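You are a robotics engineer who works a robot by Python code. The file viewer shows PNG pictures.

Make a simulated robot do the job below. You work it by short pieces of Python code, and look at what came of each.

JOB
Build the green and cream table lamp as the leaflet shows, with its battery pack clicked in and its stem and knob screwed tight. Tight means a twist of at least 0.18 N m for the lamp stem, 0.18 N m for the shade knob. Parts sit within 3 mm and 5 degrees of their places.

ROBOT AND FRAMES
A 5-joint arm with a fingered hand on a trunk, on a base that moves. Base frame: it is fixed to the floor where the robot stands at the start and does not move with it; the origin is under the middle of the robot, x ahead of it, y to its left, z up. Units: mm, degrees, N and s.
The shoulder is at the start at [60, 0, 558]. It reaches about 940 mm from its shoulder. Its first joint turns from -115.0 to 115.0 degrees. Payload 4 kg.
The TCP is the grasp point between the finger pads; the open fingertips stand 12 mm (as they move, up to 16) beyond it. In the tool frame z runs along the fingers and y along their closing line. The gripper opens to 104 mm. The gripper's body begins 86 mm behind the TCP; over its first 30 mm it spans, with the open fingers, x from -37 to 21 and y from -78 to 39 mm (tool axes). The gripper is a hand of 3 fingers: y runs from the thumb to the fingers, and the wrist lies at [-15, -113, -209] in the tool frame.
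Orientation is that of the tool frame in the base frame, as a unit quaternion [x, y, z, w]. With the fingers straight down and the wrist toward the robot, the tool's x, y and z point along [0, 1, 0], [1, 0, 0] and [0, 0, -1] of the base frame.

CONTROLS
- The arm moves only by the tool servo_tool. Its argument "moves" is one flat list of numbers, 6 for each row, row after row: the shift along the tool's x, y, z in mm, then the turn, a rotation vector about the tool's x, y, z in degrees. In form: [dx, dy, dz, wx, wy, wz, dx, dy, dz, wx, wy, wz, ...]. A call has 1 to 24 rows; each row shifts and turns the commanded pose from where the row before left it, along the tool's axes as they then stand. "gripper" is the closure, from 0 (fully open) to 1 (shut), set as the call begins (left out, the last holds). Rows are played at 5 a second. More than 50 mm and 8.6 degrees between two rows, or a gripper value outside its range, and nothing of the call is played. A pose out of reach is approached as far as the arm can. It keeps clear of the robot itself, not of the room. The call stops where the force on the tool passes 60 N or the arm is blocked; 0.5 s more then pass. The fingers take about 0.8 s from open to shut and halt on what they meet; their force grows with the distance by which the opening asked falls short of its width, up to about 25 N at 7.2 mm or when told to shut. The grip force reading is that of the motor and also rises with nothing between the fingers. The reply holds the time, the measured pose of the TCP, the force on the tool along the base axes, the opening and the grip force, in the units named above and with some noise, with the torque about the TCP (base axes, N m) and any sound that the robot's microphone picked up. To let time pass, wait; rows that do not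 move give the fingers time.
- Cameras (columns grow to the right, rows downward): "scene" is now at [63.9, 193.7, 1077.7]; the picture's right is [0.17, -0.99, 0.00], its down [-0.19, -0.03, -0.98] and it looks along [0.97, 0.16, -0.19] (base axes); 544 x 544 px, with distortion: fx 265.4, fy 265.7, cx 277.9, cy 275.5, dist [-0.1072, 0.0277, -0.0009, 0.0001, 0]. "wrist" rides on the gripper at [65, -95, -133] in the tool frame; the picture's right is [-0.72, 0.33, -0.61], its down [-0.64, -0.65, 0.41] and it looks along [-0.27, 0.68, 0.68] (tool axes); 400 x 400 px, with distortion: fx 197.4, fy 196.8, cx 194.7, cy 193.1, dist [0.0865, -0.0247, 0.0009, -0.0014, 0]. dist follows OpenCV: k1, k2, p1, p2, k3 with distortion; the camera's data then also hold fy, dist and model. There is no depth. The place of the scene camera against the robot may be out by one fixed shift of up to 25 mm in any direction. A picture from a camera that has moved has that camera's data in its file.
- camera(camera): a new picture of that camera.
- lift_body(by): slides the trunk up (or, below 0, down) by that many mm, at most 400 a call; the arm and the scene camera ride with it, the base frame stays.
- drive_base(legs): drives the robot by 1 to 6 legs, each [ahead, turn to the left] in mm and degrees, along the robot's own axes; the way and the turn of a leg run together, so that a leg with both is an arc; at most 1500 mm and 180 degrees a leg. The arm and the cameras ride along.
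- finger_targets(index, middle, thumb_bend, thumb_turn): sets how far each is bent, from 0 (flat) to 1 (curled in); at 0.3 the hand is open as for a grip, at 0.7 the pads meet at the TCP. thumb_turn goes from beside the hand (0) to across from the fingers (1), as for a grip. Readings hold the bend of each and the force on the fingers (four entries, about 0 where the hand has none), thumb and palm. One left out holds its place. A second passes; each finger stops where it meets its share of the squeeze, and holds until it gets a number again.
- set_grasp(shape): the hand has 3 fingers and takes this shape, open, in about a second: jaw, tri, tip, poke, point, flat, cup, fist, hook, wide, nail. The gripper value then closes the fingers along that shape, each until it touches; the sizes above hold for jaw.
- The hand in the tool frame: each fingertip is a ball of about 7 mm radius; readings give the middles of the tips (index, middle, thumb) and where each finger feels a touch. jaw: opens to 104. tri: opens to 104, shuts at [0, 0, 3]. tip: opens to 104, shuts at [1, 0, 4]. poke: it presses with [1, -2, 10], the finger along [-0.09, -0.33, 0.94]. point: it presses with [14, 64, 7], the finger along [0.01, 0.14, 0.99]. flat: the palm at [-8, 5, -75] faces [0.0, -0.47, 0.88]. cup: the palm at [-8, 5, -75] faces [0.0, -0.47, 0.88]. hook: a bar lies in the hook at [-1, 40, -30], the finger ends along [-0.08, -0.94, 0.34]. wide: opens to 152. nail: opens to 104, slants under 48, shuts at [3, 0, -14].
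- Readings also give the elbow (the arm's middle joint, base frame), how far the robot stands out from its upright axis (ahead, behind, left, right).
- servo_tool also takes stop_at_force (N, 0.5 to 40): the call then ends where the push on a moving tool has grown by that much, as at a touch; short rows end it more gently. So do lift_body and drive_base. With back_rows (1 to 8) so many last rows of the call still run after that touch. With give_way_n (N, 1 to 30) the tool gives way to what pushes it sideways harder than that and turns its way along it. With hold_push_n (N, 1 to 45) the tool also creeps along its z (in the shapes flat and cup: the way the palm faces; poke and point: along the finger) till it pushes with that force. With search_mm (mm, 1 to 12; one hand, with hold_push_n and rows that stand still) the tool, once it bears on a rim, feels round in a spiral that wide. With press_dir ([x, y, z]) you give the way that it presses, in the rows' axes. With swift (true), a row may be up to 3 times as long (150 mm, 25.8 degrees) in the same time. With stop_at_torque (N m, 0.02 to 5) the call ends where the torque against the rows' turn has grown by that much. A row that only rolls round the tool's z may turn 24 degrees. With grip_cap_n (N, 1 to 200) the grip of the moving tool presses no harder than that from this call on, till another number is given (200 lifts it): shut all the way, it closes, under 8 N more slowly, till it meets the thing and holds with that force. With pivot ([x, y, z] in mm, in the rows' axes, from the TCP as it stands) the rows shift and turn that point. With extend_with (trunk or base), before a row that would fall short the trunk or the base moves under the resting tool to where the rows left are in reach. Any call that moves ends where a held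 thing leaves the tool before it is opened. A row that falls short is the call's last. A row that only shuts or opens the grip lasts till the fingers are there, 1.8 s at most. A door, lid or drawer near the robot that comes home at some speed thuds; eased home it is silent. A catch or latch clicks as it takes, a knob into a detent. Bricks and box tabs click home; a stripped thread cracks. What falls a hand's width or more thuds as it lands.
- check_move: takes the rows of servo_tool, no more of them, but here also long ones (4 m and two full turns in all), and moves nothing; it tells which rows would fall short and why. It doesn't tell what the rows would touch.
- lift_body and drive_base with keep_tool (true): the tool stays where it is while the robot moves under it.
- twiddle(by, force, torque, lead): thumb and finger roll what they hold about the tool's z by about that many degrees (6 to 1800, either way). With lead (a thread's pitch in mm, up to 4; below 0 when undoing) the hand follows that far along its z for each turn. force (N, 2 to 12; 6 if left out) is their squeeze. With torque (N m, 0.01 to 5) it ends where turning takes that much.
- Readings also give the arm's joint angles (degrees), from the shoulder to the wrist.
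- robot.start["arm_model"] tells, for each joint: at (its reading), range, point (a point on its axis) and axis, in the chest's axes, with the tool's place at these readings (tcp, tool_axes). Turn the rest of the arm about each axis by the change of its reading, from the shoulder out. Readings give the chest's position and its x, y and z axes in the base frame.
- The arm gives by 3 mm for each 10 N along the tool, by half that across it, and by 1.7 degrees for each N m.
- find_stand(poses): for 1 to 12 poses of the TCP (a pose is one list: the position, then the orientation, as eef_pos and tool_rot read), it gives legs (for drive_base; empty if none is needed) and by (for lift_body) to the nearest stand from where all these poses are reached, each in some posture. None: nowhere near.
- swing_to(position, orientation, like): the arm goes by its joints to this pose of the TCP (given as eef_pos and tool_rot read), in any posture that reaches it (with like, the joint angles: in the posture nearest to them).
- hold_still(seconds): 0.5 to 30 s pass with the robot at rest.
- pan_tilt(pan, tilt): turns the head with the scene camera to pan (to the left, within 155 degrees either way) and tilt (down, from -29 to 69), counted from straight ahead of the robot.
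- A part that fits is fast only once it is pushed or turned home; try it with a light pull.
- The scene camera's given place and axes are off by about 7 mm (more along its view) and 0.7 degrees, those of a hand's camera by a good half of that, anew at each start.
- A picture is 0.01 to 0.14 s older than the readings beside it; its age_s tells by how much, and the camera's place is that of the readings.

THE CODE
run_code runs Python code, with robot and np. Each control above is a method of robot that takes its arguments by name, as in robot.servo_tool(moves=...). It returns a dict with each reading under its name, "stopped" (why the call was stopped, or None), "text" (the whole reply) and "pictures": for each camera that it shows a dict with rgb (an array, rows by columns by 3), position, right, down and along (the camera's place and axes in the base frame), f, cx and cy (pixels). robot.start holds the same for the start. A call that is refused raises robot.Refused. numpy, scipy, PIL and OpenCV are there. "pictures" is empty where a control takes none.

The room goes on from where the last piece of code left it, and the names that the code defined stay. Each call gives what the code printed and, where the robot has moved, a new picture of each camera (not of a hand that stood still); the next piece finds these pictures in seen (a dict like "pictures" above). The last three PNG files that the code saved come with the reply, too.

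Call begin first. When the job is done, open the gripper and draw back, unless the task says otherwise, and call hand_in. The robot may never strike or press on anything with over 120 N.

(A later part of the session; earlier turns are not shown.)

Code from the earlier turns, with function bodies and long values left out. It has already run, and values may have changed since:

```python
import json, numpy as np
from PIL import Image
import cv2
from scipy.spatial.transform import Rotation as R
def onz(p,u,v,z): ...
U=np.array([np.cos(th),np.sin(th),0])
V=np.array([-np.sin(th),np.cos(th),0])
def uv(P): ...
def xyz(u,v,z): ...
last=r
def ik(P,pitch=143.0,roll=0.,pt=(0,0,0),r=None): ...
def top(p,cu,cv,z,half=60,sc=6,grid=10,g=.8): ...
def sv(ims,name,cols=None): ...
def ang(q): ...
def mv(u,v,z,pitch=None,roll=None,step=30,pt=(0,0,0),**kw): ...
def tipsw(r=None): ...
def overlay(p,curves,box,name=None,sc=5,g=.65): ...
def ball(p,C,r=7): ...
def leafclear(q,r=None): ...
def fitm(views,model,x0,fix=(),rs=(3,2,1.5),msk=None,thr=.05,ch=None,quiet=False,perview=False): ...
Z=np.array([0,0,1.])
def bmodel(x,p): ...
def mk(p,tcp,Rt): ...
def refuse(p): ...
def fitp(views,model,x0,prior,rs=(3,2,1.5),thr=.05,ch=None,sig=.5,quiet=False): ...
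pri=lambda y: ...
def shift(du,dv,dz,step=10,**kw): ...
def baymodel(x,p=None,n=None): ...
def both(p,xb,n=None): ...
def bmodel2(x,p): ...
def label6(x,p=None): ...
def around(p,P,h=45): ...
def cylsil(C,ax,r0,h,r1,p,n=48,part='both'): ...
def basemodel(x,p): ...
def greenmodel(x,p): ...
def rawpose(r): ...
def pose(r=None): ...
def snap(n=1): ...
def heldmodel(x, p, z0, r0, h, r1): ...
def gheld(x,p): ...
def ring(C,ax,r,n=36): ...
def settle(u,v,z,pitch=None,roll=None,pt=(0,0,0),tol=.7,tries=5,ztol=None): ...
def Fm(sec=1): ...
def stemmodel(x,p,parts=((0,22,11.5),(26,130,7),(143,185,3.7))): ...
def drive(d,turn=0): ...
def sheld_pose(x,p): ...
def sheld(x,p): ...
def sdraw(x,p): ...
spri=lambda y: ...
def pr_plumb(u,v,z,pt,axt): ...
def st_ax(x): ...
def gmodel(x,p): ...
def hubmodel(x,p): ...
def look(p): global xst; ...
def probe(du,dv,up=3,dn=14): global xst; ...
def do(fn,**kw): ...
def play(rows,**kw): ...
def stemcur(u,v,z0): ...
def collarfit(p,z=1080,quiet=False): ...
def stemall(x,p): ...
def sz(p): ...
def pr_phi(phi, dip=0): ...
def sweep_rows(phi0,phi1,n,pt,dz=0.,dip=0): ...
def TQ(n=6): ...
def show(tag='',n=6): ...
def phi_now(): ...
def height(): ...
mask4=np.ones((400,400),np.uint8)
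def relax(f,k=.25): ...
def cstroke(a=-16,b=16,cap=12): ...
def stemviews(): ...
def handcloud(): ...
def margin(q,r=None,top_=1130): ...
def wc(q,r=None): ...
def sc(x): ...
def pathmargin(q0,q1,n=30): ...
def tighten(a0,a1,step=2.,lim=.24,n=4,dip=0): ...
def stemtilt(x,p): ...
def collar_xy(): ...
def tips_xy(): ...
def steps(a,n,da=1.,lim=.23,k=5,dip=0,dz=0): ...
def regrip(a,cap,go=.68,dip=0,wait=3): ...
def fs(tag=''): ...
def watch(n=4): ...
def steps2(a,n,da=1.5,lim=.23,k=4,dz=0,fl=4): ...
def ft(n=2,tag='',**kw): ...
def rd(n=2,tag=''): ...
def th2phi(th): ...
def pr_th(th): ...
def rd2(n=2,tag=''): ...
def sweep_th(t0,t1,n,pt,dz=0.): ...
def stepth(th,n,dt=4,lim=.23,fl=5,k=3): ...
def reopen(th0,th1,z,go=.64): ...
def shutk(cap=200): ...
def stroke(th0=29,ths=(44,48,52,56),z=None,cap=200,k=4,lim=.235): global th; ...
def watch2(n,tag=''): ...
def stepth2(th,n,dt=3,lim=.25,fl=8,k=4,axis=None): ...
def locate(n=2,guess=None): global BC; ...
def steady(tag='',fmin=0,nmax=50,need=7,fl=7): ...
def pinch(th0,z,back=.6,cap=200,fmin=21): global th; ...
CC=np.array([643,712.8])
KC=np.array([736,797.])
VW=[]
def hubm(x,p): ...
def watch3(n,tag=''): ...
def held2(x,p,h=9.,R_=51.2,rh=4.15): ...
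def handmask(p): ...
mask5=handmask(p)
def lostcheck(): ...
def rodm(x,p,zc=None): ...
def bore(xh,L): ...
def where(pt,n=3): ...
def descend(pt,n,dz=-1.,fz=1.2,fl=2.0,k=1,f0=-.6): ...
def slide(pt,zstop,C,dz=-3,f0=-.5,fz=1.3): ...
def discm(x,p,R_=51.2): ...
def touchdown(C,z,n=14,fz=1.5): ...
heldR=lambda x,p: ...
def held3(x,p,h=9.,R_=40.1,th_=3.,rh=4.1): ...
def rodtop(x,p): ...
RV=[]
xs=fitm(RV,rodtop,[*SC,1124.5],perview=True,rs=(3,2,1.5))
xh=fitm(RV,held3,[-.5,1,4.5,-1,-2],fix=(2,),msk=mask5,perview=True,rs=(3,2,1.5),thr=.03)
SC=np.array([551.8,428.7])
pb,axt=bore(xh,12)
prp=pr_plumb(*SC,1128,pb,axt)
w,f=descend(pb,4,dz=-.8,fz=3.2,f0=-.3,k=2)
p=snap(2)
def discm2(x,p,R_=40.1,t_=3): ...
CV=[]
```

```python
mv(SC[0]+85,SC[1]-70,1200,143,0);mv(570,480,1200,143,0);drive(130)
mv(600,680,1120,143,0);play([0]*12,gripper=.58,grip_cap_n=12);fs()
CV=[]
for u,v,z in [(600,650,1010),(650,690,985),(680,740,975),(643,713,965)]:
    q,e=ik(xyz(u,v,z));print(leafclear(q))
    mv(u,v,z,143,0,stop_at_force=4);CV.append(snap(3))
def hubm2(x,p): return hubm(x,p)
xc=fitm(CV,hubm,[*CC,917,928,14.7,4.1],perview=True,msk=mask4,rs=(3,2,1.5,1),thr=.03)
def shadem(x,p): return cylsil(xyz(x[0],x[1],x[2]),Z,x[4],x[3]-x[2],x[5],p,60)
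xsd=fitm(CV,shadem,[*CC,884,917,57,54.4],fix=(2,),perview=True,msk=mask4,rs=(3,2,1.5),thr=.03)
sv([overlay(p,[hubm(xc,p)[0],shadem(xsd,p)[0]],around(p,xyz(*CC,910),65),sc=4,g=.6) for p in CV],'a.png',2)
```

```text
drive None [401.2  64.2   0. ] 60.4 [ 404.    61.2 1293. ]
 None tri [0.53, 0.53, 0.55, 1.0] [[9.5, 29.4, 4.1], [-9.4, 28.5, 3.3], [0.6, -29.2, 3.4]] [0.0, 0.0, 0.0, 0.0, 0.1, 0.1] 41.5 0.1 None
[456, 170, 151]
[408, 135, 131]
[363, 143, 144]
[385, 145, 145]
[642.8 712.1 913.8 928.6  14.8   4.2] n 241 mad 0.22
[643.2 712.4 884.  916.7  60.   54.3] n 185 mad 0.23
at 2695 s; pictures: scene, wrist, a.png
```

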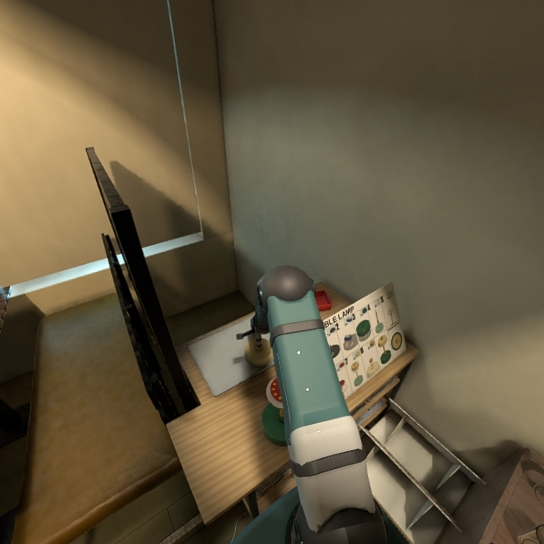

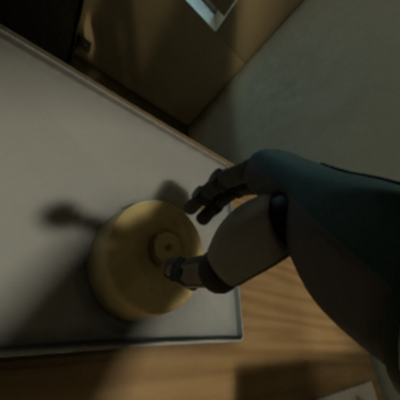

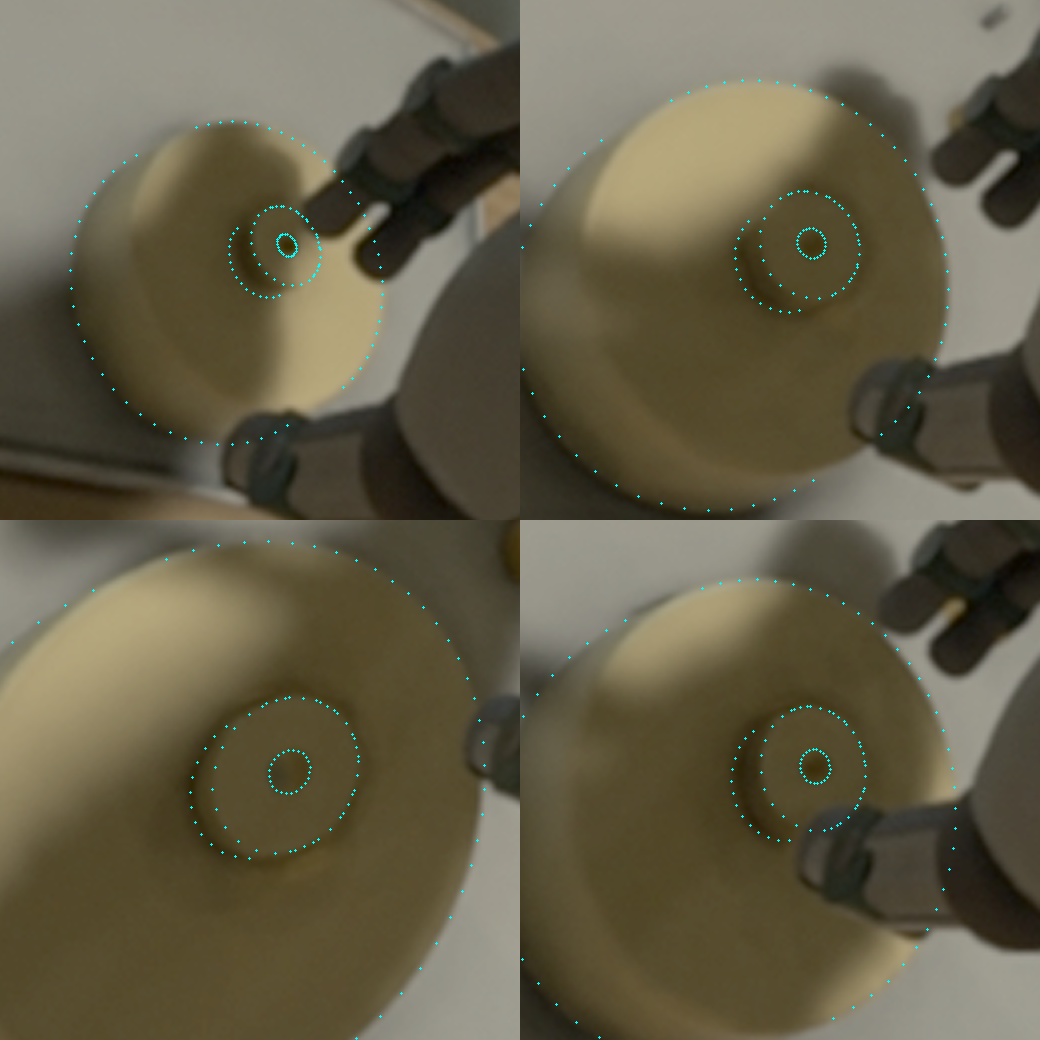

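```python
CC=np.array([642.9,712.2]);PS=np.array([-.2,.3,3.5])
mv(*CC,945,143,0,pt=PS,stop_at_force=3);print(settle(*CC,945,143,0,pt=PS,tol=.6))
f=touchdown(CC,931,fz=1.2)
assert f[2]>1
shift(0,0,.8)
play([0]*48,gripper=1,grip_cap_n=10);fs('shut');watch3(8)
shift(0,0,3,step=1.5);watch3(4,'up3');shift(0,0,10,step=2.5);watch3(8,'up13');fs()
def held4(x,p,h=11.9,H=32.7,r0=59,r1=54.3,rh=4.15):
    ax=p['Rt']@R.from_rotvec(np.radians([x[3],x[4],0])).as_matrix()@np.array([0,0,-1.])
    t=p['tcp']+p['Rt']@np.array(x[:3]);P1,T1=cylsil(t-(h+H)*ax,ax,r0,H,r1,p,60);P2=ring(t,ax,rh,20);T2=np.cross(ax,P2-t);T2/=np.linalg.norm(T2,axis=1)[:,None]
    return np.vstack([P1,P2]),np.vstack([T1,T2])
m=np.ones((400,400),np.uint8)
cv2.fillPoly(m,[np.array([(175,214),(185,198),(205,178),(250,148),(400,160),(400,400),(360,380),(300,300),(285,265),(225,290),(200,286),(166,268),(164,248),(195,245),(205,228),(190,222),(180,224)])],0);mask6=m>0
for i in range(2):
    p=snap(3);xh=fitm([p],held4,[0,.5,2,0,0],msk=mask6,perview=True,rs=(4,3,2,1.5),thr=.03);watch3(6)
overlay(p,[held4(xh,p)[0]],(90,170,260,340),'a.png',sc=5,g=.5)
```

```text
[643.4 711.2 945.6]
[642.8 712.2 930.6]
[643.4 711.8 931.7] [-0.1 -0.3  1.9] [1.5, 0.2, 0.0, 0.1, 0.9, 0.0] [[11.7, 30.4, 11.6], None, [4.2, -33.0, 11.7]]
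shut None tri [0.63, 0.62, 0.61, 1.0] [[8.3, 16.8, 4.2], [-8.8, 17.3, 4.5], [-0.1, -20.3, 2.5]] [4.1, 5.6, 0.0, 0.0, 10.0, 0.1] 22.6 9.9 [[5.2, 12.2, 4.6], [-6.9, 13.5, 4.7], [-0.6, -14.8, 4.4]]
 4.0/5.7/10.2 3.9/5.7/10.1 4.0/5.7/10.2 4.1/5.7/10.2 4.0/5.7/10.2 3.9/5.6/10.2 4.0/5.7/10.2 3.9/5.7/10.2 w 22.6 F [0.06, 0.1, 0.45] [[5.0, 13.2, 4.9], [-7.1, 12.4, 3.1], [0.7, -15.4, 3.0]]
up3 3.7/5.7/9.5 3.7/5.8/9.3 3.7/5.8/9.4 3.6/5.8/9.5 w 22.1 F [-0.34, -0.13, -0.93] [[5.1, 13.0, 3.7], [-6.4, 13.6, 3.7], [-0.2, -14.5, 3.2]]
up13 3.9/5.9/9.4 3.9/6.1/9.5 3.9/6.2/9.5 3.9/6.1/9.5 4.3/5.9/9.7 4.3/5.9/9.8 4.3/5.9/9.8 4.3/5.9/9.7 w 22.0 F [0.06, 0.09, -0.87] [[5.1, 12.9, 3.1], [-6.6, 12.9, 3.8], [-0.2, -15.0, 3.2]]
 None tri [0.63, 0.62, 0.61, 1.0] [[8.0, 15.9, 3.3], [-8.8, 17.3, 4.5], [0.5, -19.7, 3.1]] [4.3, 5.9, 0.0, 0.0, 9.7, 0.0] 22.0 10.2 [[5.1, 12.9, 3.1], [-6.6, 12.9, 3.8], [-0.2, -15.0, 3.2]]
[ 0.5 -0.5  1.5  0.2 -0.4] n 47 mad 0.24
 4.4/5.9/9.8 4.3/5.9/9.6 4.3/5.8/9.8 4.2/5.9/9.7 4.3/5.9/9.7 4.3/5.9/9.7 w 22.0 F [0.14, -0.01, -1.03] [[5.4, 13.0, 4.3], [-6.6, 12.4, 4.6], [0.4, -14.5, 2.8]]
[ 0.3 -0.5  1.5  0.  -0.2] n 48 mad 0.22
 4.3/5.9/9.6 4.4/6.3/9.9 4.2/6.0/9.9 4.5/5.7/9.7 4.5/5.7/9.8 4.4/5.8/9.8 w 21.8 F [0.08, 0.42, -1.18] [[4.5, 12.9, 3.6], [-6.8, 13.5, 3.2], [-0.8, -15.2, 2.8]]
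at 2728 s; pictures: scene, wrist, a.png
```

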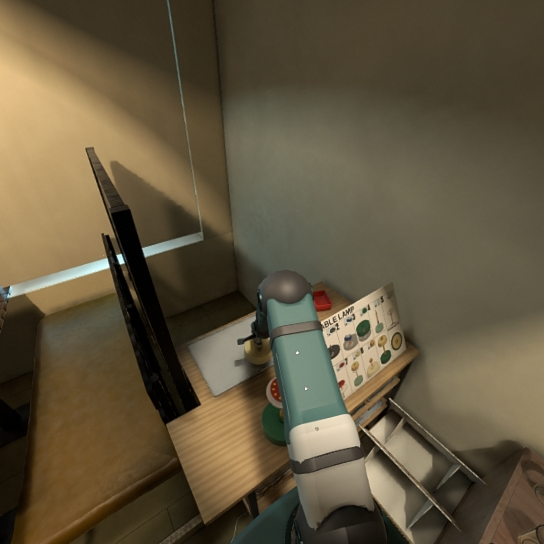

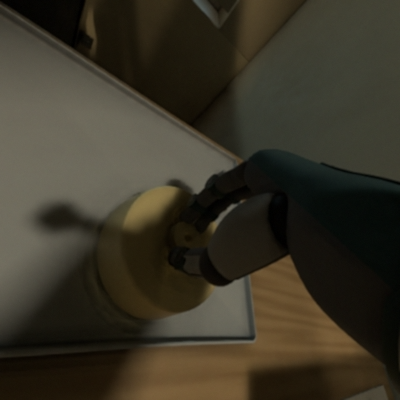

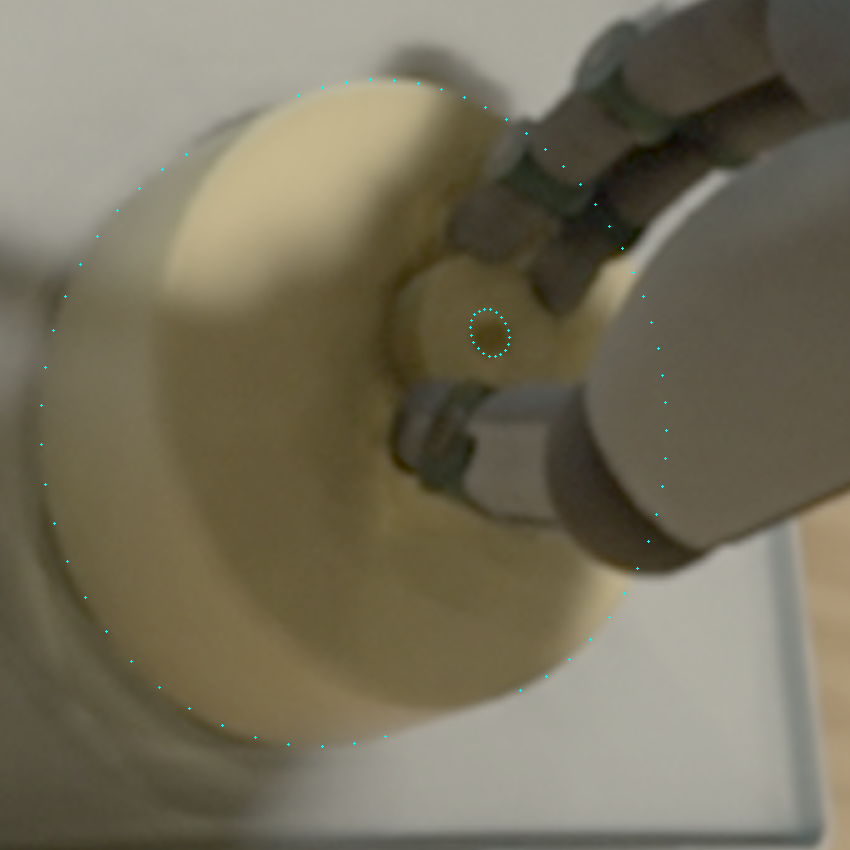

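```python
r=mv(630,700,1000,143,0,step=20);r=mv(600,690,1195,143,0,step=20);lostcheck()
drive(-130);lostcheck()
RV=[]
for du,dv,z in [(62,45,1185),(40,66,1183),(76,20,1183)]:
    mv(SC[0]+du,SC[1]+dv,z,143,0,step=20,stop_at_force=3);p=snap(2);RV.append(p)
    fitm([p],rodtop,[*SC,1124.3],fix=(2,),perview=True,rs=(3,2,1.5))
lostcheck()
xs=fitm(RV,rodtop,[*SC,1124.3],fix=(2,),perview=True,rs=(3,2,1.5))
xh=fitm(RV,held4,xh,msk=mask6,perview=True,rs=(3,2,1.5),thr=.03)
sv([overlay(p,[rodtop(xs,p)[0]],around(p,xyz(*SC,1120),20),sc=10) for p in RV]+[overlay(p,[held4(xh,p)[0]],(80,170,240,330),sc=2.5) for p in RV],'a.png',3)
```

```text
drive None [403.7 -72.2   0. ] 60.1 [ 402.2  -68.7 1292.6]
[ 551.8  429.  1124.3] n 15 mad 0.09
[ 553.1  429.3 1124.3] n 15 mad 0.32
[ 552.3  429.5 1124.3] n 13 mad 0.12
[ 552.1  429.  1124.3] n 42 mad 0.41
[ 0.  -0.8  2.   0.1  1.5] n 173 mad 0.29
at 2744 s; pictures: scene, wrist, a.png
```

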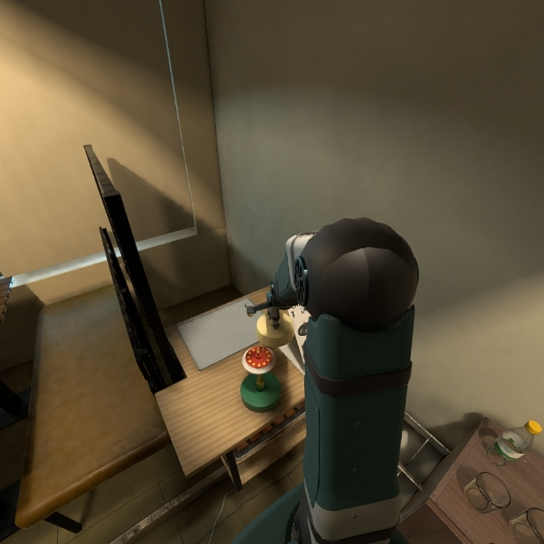

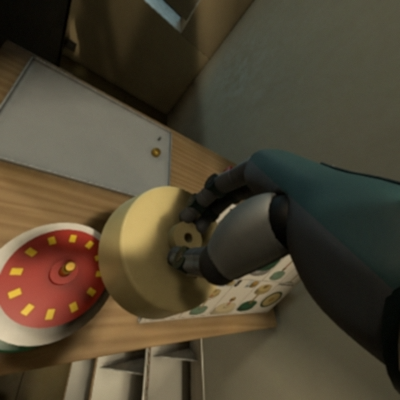

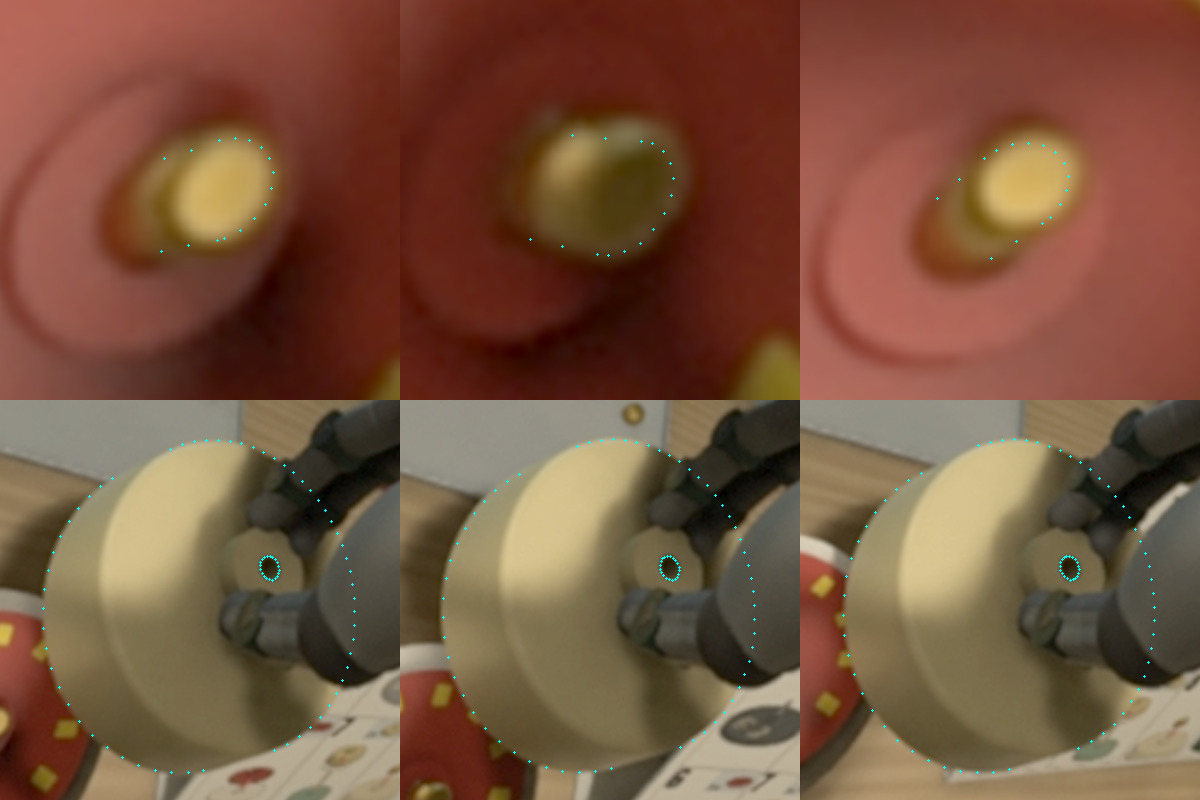

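```python
SC=np.array([551.9,428.8]);xh=np.array([.1,-.7,1.8,.1,.9])
pb,axt=bore(xh,14.5);prp=pr_plumb(*SC,1128,pb,axt);print(pb,prp)
mv(*SC,1166,*prp,pt=pb,step=15,stop_at_force=2.5)
r=mv(*SC,1133,*prp,pt=pb,step=6,stop_at_force=2.5);print(r['stopped']);print(settle(*SC,1130,*prp,pt=pb,tol=.4,tries=7));lostcheck()
print(where(pb))
w,f=descend(pb,12,f0=-1.)
if w[2]<1121 and f[2]<.3:
    w,f=slide(pb,1099,SC,f0=-1.,fz=2.2)
p=snap(2);overlay(p,[],(80,150,280,350),'a.png',sc=4)
```

```text
[ 0.32775599 -0.72530622 16.29818909] [142.88792512  -1.49107281]
None
[ 551.6  428.7 1130.5]
(array([ 551.69507225,  428.70189772, 1130.51609898]), array([ 0.28558429,  0.11760315, -0.93333333]))
[ 551.8  428.8 1129.6] [ 0.1 -0.1 -0.8] [3.2, 6.4, 9.3]
[ 551.5  428.3 1128.4] [-0.2  0.2 -1.1] [3.2, 6.4, 9.3]
[ 551.5  428.9 1127. ] [-0.   0.3 -0.9] [3.3, 6.2, 9.5]
[ 551.3  429.  1125.5] [ 0.1  0.4 -0.8] [3.6, 6.0, 9.6]
[ 551.4  429.4 1125.5] [ 0.2  0.3 -0.8] [3.6, 6.0, 9.5]
[ 552.2  429.  1124.8] [-0.4 -0.  -0.9] [3.6, 6.2, 9.4]
[ 551.5  428.8 1122.9] [ 0.  -0.1 -1. ] [3.2, 6.4, 9.6]
[ 551.5  428.9 1122.8] [-0.2  0.1 -1. ] [3.3, 6.4, 9.7]
[ 551.7  429.1 1121.7] [-0.  -0.4 -1. ] [2.8, 6.8, 9.4]
[ 552.1  429.4 1120.4] [ 0.2 -0.2 -0.8] [3.1, 6.5, 9.6]
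[ 552.3  429.6 1119.6] [-0.4 -0.2 -1. ] [3.1, 6.6, 9.7]
[ 551.5  429.3 1118.9] [-0.4 -0.  -0.9] [3.1, 6.5, 9.8]
[ 551.5  429.3 1118.9] [-0.2 -0.5 -0.9] [3.2, 6.6, 9.8]
[ 550.6  428.5 1115. ] [ 0.1  0.2 -1.2] [3.1, 6.5, 9.7]
[ 551.6  428.1 1112.7] [ 0.3  0.1 -0.4] [3.6, 5.6, 9.3]
[ 551.9  427.8 1109.3] [-0.3  0.1 -0.7] [3.2, 6.2, 9.2]
[ 552.1  428.7 1106.2] [ 0.1  0.  -1.1] [3.2, 6.1, 9.2]
[ 552.   428.9 1103.9] [-0.2 -0.1 -0.9] [2.7, 6.6, 9.4]
[ 552.1  429.3 1103.1] [-0.3 -0.1 -1. ] [3.2, 6.5, 9.6]
[ 551.9  429.6 1101.8] [ 0.2 -0.2 -0.9] [3.0, 6.4, 9.6]
[ 552.6  428.2 1100.4] [-0.6 -0.2 -0.5] [3.3, 5.9, 10.1]
[ 552.   428.8 1098.9] [-0.2 -0.  -0.8] [3.2, 6.3, 9.6]
[ 552.  429. 1099.] [ 0.2 -0.2 -0.6] [3.1, 6.2, 9.9]
[ 551.9  428.7 1098.5] [-0.5 -0.1  2.5] [3.1, 6.5, 11.7]
at 2776 s; pictures: scene, wrist, a.png
```

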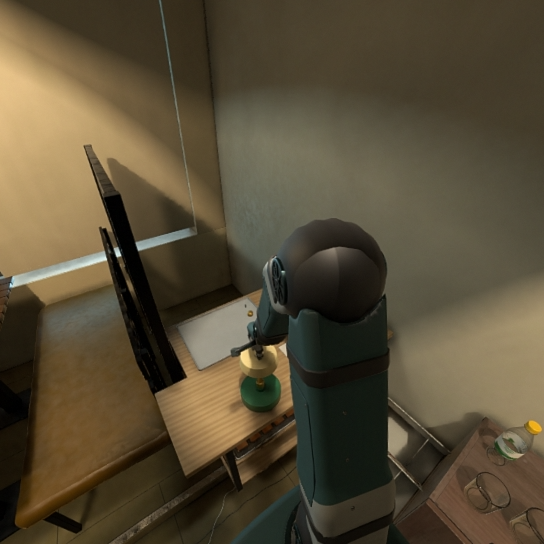

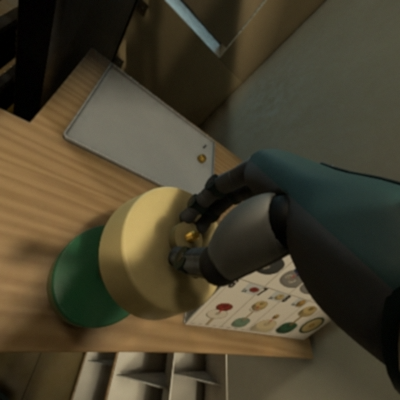

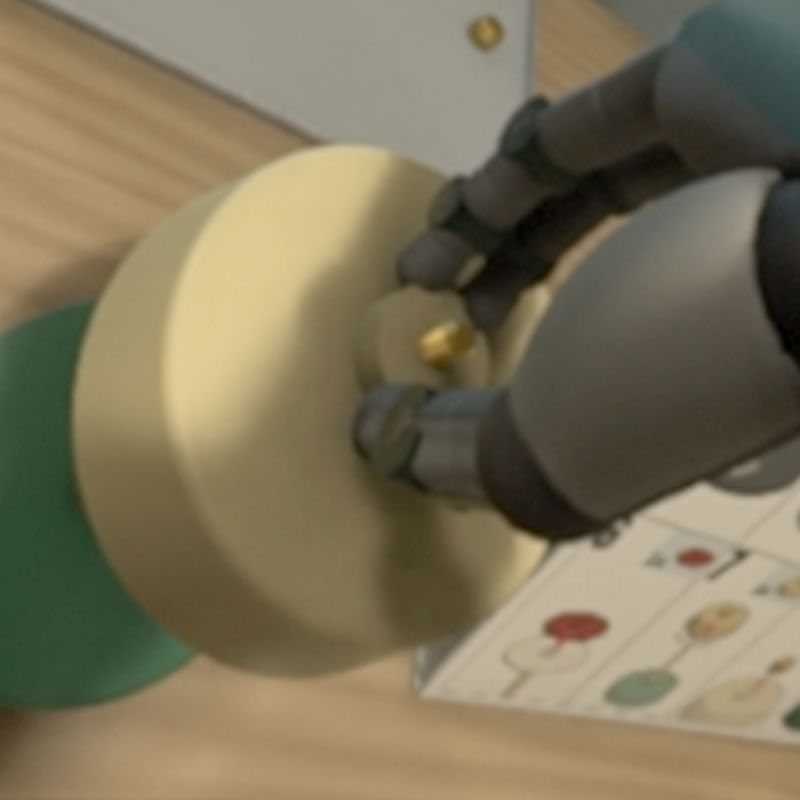

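```python
shift(0,0,.8);play([0]*24,gripper=.55);fs();print(Fm(.5))
shift(0,0,10,step=5,stop_at_force=3);r=mv(*SC,1170,143,0,step=15,stop_at_force=3)
def shadet(x,p):
    ax=np.radians(x[3])*U+np.radians(x[4])*V+Z;ax/=np.linalg.norm(ax);t=xyz(*x[:3])
    P1,T1=cylsil(t-(11.9+32.7)*ax,ax,59,32.7,54.3,p,60);P2=ring(t,ax,14.8,30);T2=np.cross(ax,P2-t);T2/=np.linalg.norm(T2,axis=1)[:,None]
    return np.vstack([P1,P2]),np.vstack([T1,T2])
CV=[]
for du,dv,z in [(30,20,1175),(40,-30,1165),(-10,20,1175)]:
    mv(SC[0]+du,SC[1]+dv,z,143,0,stop_at_force=3);CV.append(snap(2))
xsh=fitm(CV,shadet,[*SC,1113,0,0],msk=mask4,perview=True,rs=(4,3,2,1.5),thr=.03)
sv([overlay(p,[shadet(xsh,p)[0]],around(p,xyz(*SC,1100),80),sc=3) for p in CV],'a.png')
mv(570,480,1210,143,0);drive(160)
mv(640,740,1150,143,0);KV=[]
for u,v,z,t in [(690,770,1000,0),(750,770,935,0),(775,815,930,0),(790,780,935,-25),(770,850,935,-25)]:
    pr=pr_th(t) if t else (143,0);q,e=ik(xyz(u,v,z),*pr);print(np.round(q),round(e,1),leafclear(q))
    if e<.5 and min(leafclear(q))>95: mv(u,v,z,*pr,stop_at_force=4);KV.append(snap(3))
sv([overlay(p,[],around(p,xyz(*KC,893),32),sc=6,g=.6) for p in KV],'b.png',3)
```

```text
None tri [0.52, 0.52, 0.53, 1.0] [[8.5, 30.2, 4.5], [-8.2, 30.3, 3.9], [0.0, -30.5, 2.7]] [0.2, 0.0, 0.0, 0.0, 0.3, 0.0] 45.9 0.0 [None, None, [4.5, -35.3, 12.2]]
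  uvz [ 551.6  428.8 1114.8] Fuv [ 0.2 -0.3  0.3] Tuv [ 0.02 -0.02 -0.01] ff [0.1, 0.0, 0.0, 0.0, 0.4, 0.1] w 47.9
[ 0.16587228 -0.29679351  0.28      ]
[ 5.5280e+02  4.2890e+02  1.1138e+03  3.0000e-01 -2.0000e-01] n 228 mad 0.26
drive None [406.8  91.4   0. ] 60.3 [ 404.3   89.2 1292.8]
[25. 57.  0. 81.  0.  5.  0.] 0.0 [366, 170, 173]
[30. 69.  0. 69.  0.  5.  0.] 0.0 [292, 119, 149]
[30. 79.  0. 47.  0. 16.  0.] 0.0 [239, 122, 194]
[ 30.  71.   0.  65.   0.  -1. -38.] 0.0 [276, 113, 154]
[ 26.  82.   0.  43.   0.  12. -38.] 0.0 [235, 141, 219]
at 2817 s; pictures: scene, wrist, a.png, b.png
```

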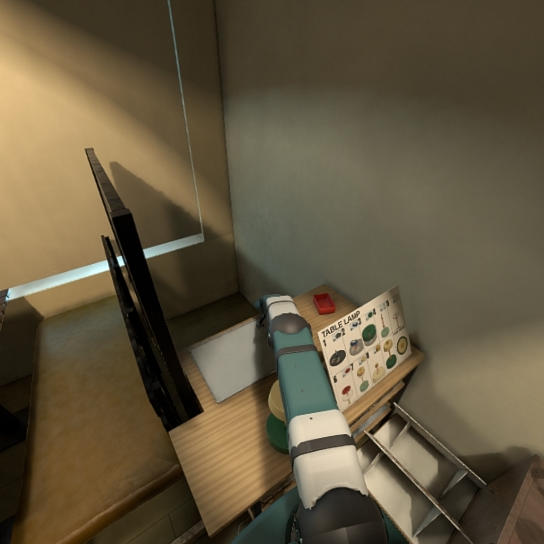

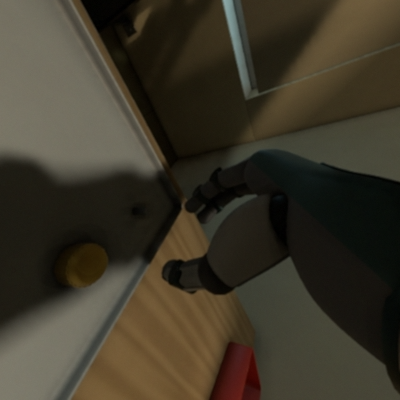

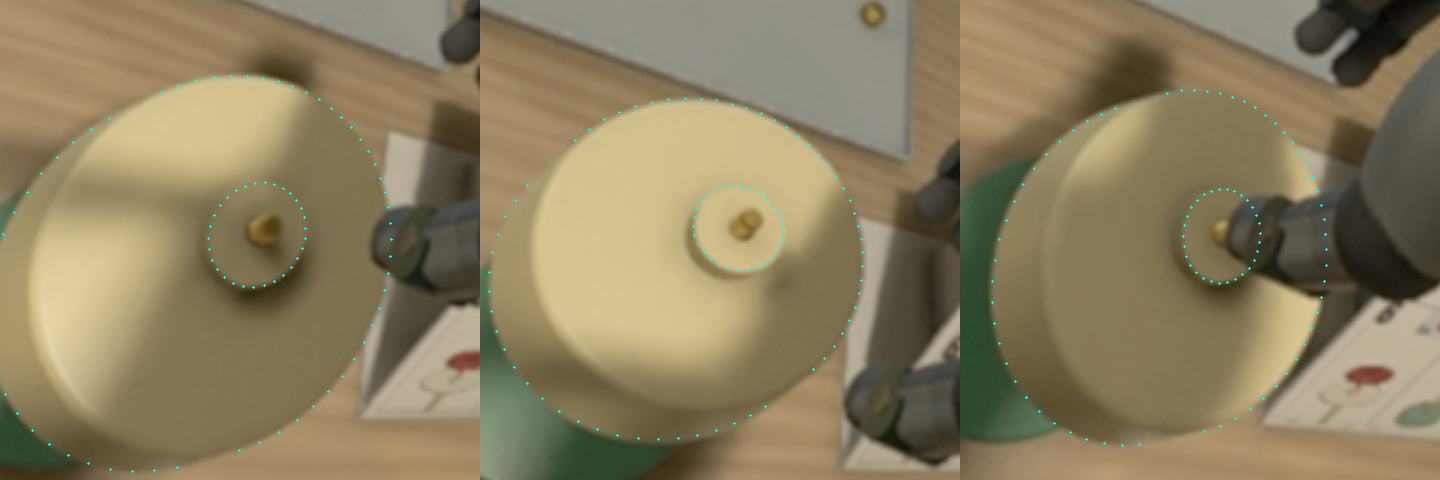

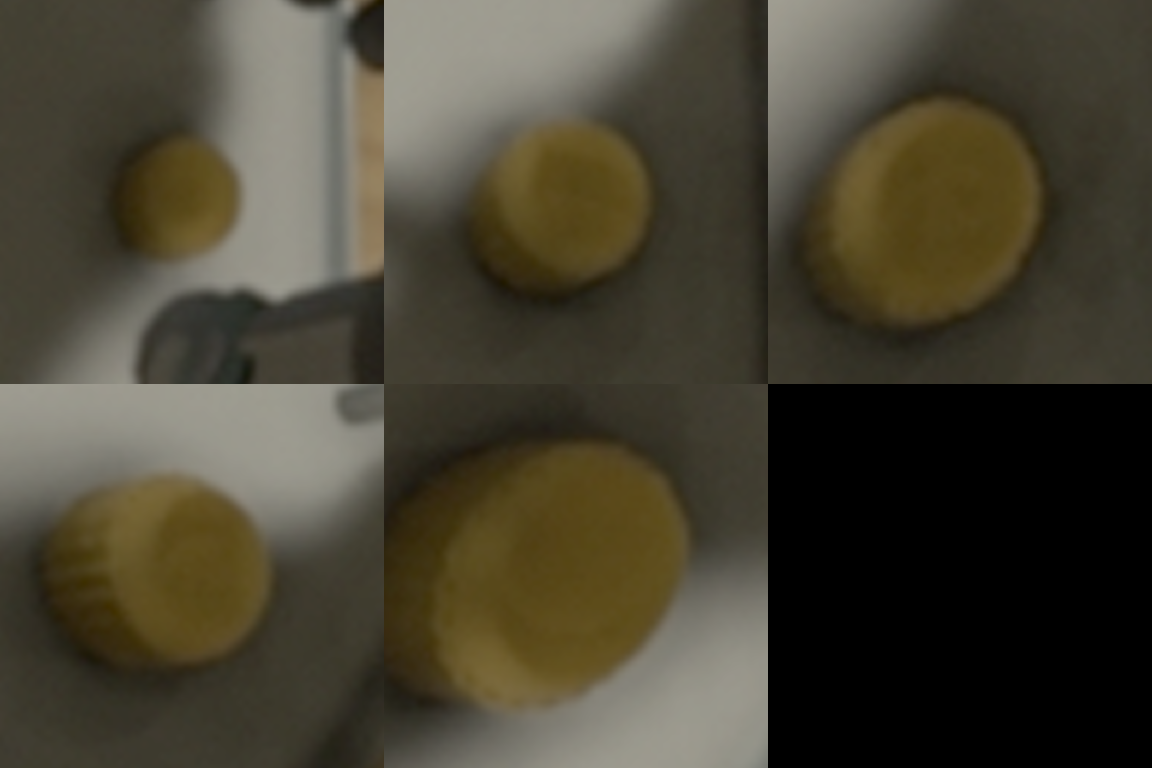

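```python
mv(735,790,1000,143,0,stop_at_force=4)
def knobm(x,p):
    u,v,z0,z1,z2,r,rt=x;a=np.linspace(0,2*np.pi,36,endpoint=False);D=np.outer(np.cos(a),U)+np.outer(np.sin(a),V);Tt=np.cross(Z,D)
    C0,C1,C2=xyz(u,v,z0),xyz(u,v,z1),xyz(u,v,z2);c=p['position']
    side=((c-(C0+r*D))*D).sum(1)>0;n=D*(z2-z1)+Z*(r-rt);cone=((c-(C1+r*D))*n).sum(1)>0
    n_=np.cross(Z,c-C0);n_/=np.linalg.norm(n_);S=[xyz(u,v,z)+s*r*n_ for z in np.linspace(z0+2,z1-2,4) for s in(1,-1)]
    return np.vstack([(C0+r*D)[side],(C1+r*D)[side|cone],C2+rt*D,S]),np.vstack([Tt[side],Tt[side|cone],Tt,[Z]*8])
xk=fitm(KV[1:],knobm,[*KC,884,898,902,12,8.5],perview=True,rs=(4,3,2,1.5),thr=.03)
xk2=fitm(KV[1:],knobm,[*xk[:2],883.5,*xk[3:]],fix=(2,),perview=True,rs=(3,2,1.5),thr=.03)
sv([overlay(p,[knobm(xk2,p)[0]],around(p,xyz(*KC,893),36),sc=6,g=.5) for p in KV[1:]],'a.png',2)
S_=onz(KV[4],138,211,886);print(uv(S_))
sv([overlay(p,[],around(p,S_,20),sc=8,g=.45) for p in [KV[1],KV[2],KV[3],VW[4]]],'b.png',4)
```

```text
Traceback (most recent call last):
  File "code164", line 8, in <module>
    xk=fitm(KV[1:],knobm,[*KC,884,898,902,12,8.5],perview=True,rs=(4,3,2,1.5),thr=.03)
  File "code33", line 33, in fitm
    o=least_squares(f,x[free],loss='cauchy',f_scale=.4);x[free]=o.x
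  File "code33", line 31, in f
    C=M(xx,p)[0];a=proj(p,C[[e[0] for e in Ei]]);res.append(((a-np.array([e[1] for e in Ei]))*np.array([e[2] for e in Ei])).sum(1))
                          ~^^^^^^^^^^^^^^^^^^^^
IndexError: index 89 is out of bounds for axis 0 with size 89
at 2822 s; pictures: scene, wrist
```

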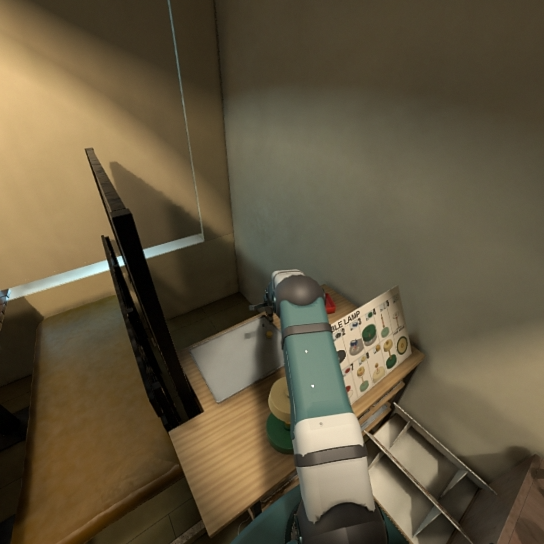

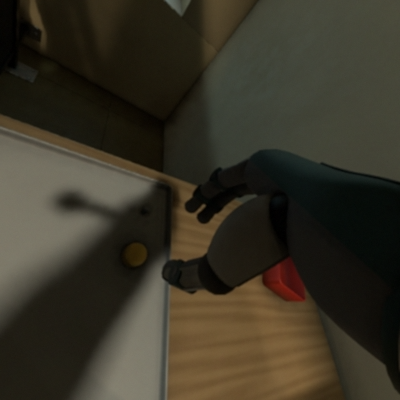

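```python
def knobm(x,p):
    u,v,z0,z1,z2,r,rt=x;C0,C1,C2=xyz(u,v,z0),xyz(u,v,z1),xyz(u,v,z2);c=p['position']
    e1=(c-C0)*[1,1,0];e1/=np.linalg.norm(e1);e2=np.cross(Z,e1)
    def arc(C,r,a0,n):
        a=np.radians(np.linspace(-a0,a0,n))[:,None];D=np.cos(a)*e1+np.sin(a)*e2;return C+r*D,np.cross(Z,D)
    A=[arc(C0,r,78,14),arc(C1,r,115,20),arc(C2,rt,172,28)]
    S=np.array([xyz(u,v,z)+s*r*e2 for z in np.linspace(z0+2,z1-2,4) for s in(1,-1)])
    return np.vstack([a[0] for a in A]+[S]),np.vstack([a[1] for a in A]+[[Z]*8])
xk=fitm(KV[1:],knobm,[*KC,884,898,902,12,8.5],perview=True,rs=(4,3,2,1.5),thr=.03)
xk2=fitm(KV[1:],knobm,[*xk[:2],883.5,*xk[3:]],fix=(2,),perview=True,rs=(3,2,1.5),thr=.03)
sv([overlay(p,[knobm(xk2,p)[0]],around(p,xyz(*KC,893),36),sc=6,g=.5) for p in KV[1:]],'a.png',2)
S_=onz(KV[4],138,211,886);print(uv(S_))
sv([overlay(p,[],around(p,S_,20),sc=8,g=.45) for p in [KV[1],KV[2],KV[3],VW[4]]],'b.png',4)
```

```text
[734.  795.7 894.  904.2 900.3  12.7  10.5] n 192 mad 0.47
[733.7 795.9 883.5 905.7 900.4  13.1  10.5] n 184 mad 0.42
[744.35487937 858.07526237 886.        ]
at 2822 s; pictures: a.png, b.png
```

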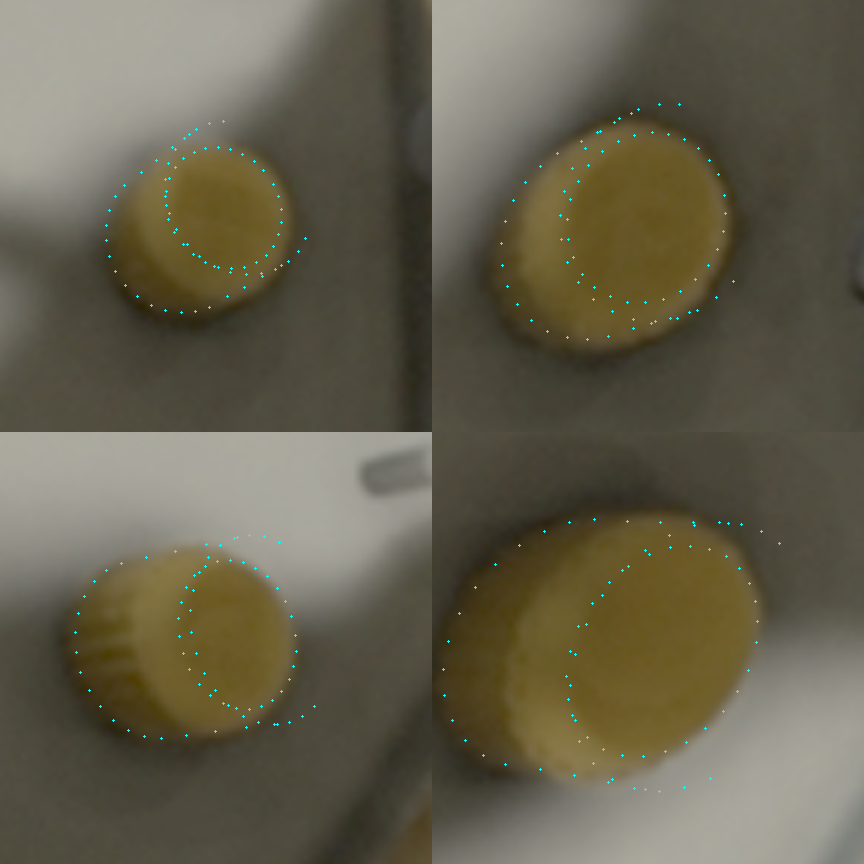

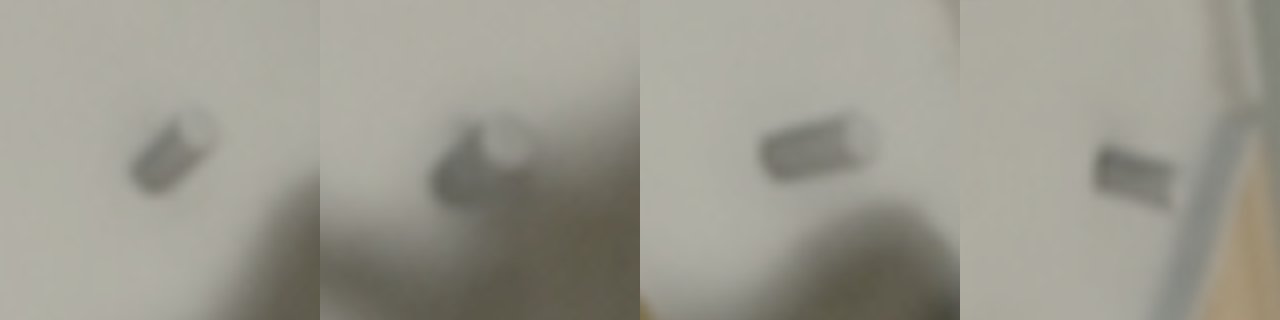

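```python
xk=fitm(KV[1:],knobm,[733.9,795.8,883,896.5,901,13.4,10.3],perview=True,rs=(1.5,1.5,1),thr=.02)
for p in KV[1:]: fitm([p],knobm,xk,fix=(2,3,4,5,6),perview=True,rs=(2,1.5,1),thr=.02)
sv([overlay(p,[knobm(xk,p)[0]],around(p,xyz(*KC,893),36),sc=6,g=.5) for p in KV[1:]],'a.png',2)
```

```text
[733.5 795.7 884.9 895.8 900.9  13.4  10.4] n 197 mad 0.29
[734.5 795.5 884.9 895.8 900.9  13.4  10.4] n 59 mad 0.17
[733.4 795.1 884.9 895.8 900.9  13.4  10.4] n 48 mad 0.29
[733.2 795.4 884.9 895.8 900.9  13.4  10.4] n 59 mad 0.24
[733.5 795.8 884.9 895.8 900.9  13.4  10.4] n 60 mad 0.25
at 2822 s; pictures: a.png
```

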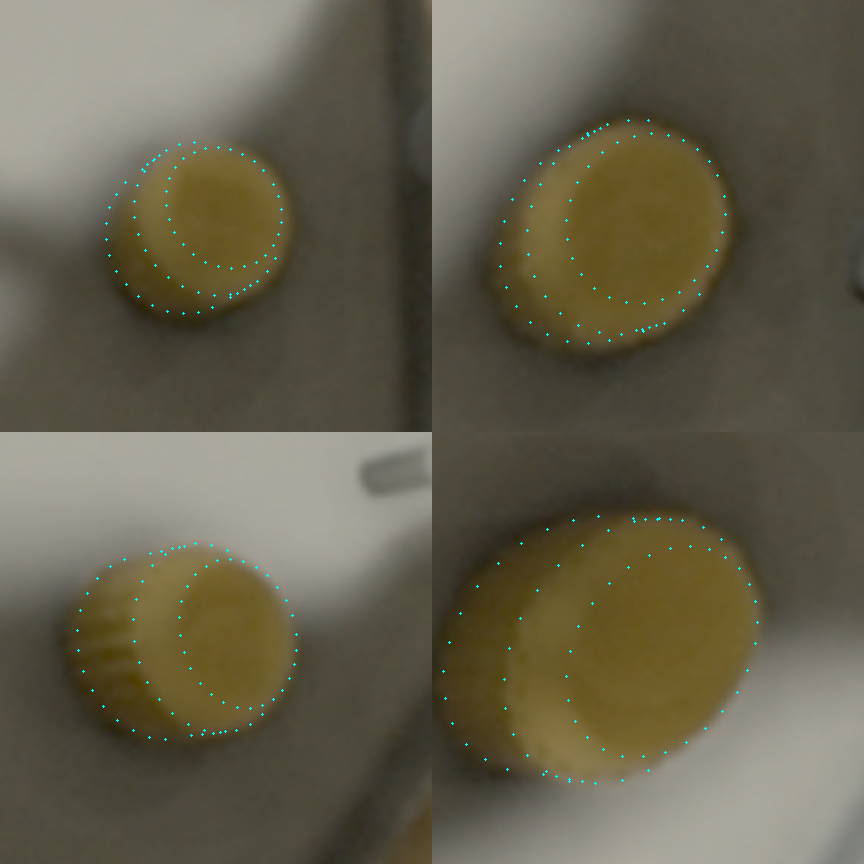

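```python
KC=np.array([733.6,795.5]);PT=np.array([.3,-.4,3.3])
do('set_grasp',shape='tip');do('hold_still',seconds=1.5);play([0]*24,gripper=.63,grip_cap_n=8);fs()
assert abs(last['fingertips'][2][0])<3 and last['fingertips'][1][2]<-35
mv(*KC,930,143,0,pt=PT,stop_at_force=3);print(settle(*KC,915,143,0,pt=PT,tol=.5))
p=snap(3);x=fitm([p],knobm,xk,fix=(2,3,4,5,6),perview=True,msk=mask4,rs=(2,1.5,1),thr=.02)
Image.fromarray(top(p,*KC,888,half=60,sc=6,g=.5)).save('b.png')
overlay(p,[knobm(xk,p)[0]]+[ball(p,p['tcp']+p['Rt']@np.array(t)) for t in p['tips']],around(p,xyz(*KC,900),50),'a.png',sc=7,g=.5);print(np.round(tipsw(),1))
```

```text
None tip [0.55, 0.93, 0.56, 1.0] [[0.0, 25.7, 4.6], [-9.0, -5.1, -46.8], [-0.1, -26.9, 2.6]] [0.0, 0.0, 0.0, 0.0, 0.0, 0.1] 38.6 0.0 None
[733.3 795.5 915.1]
[734.6 796.  884.9 895.8 900.9  13.4  10.4] n 44 mad 0.2
[[746.5 818.9 915. ]
 [739.8 787.4 966.3]
 [721.8 772.5 916.8]]
at 2832 s; pictures: scene, wrist, b.png, a.png
```

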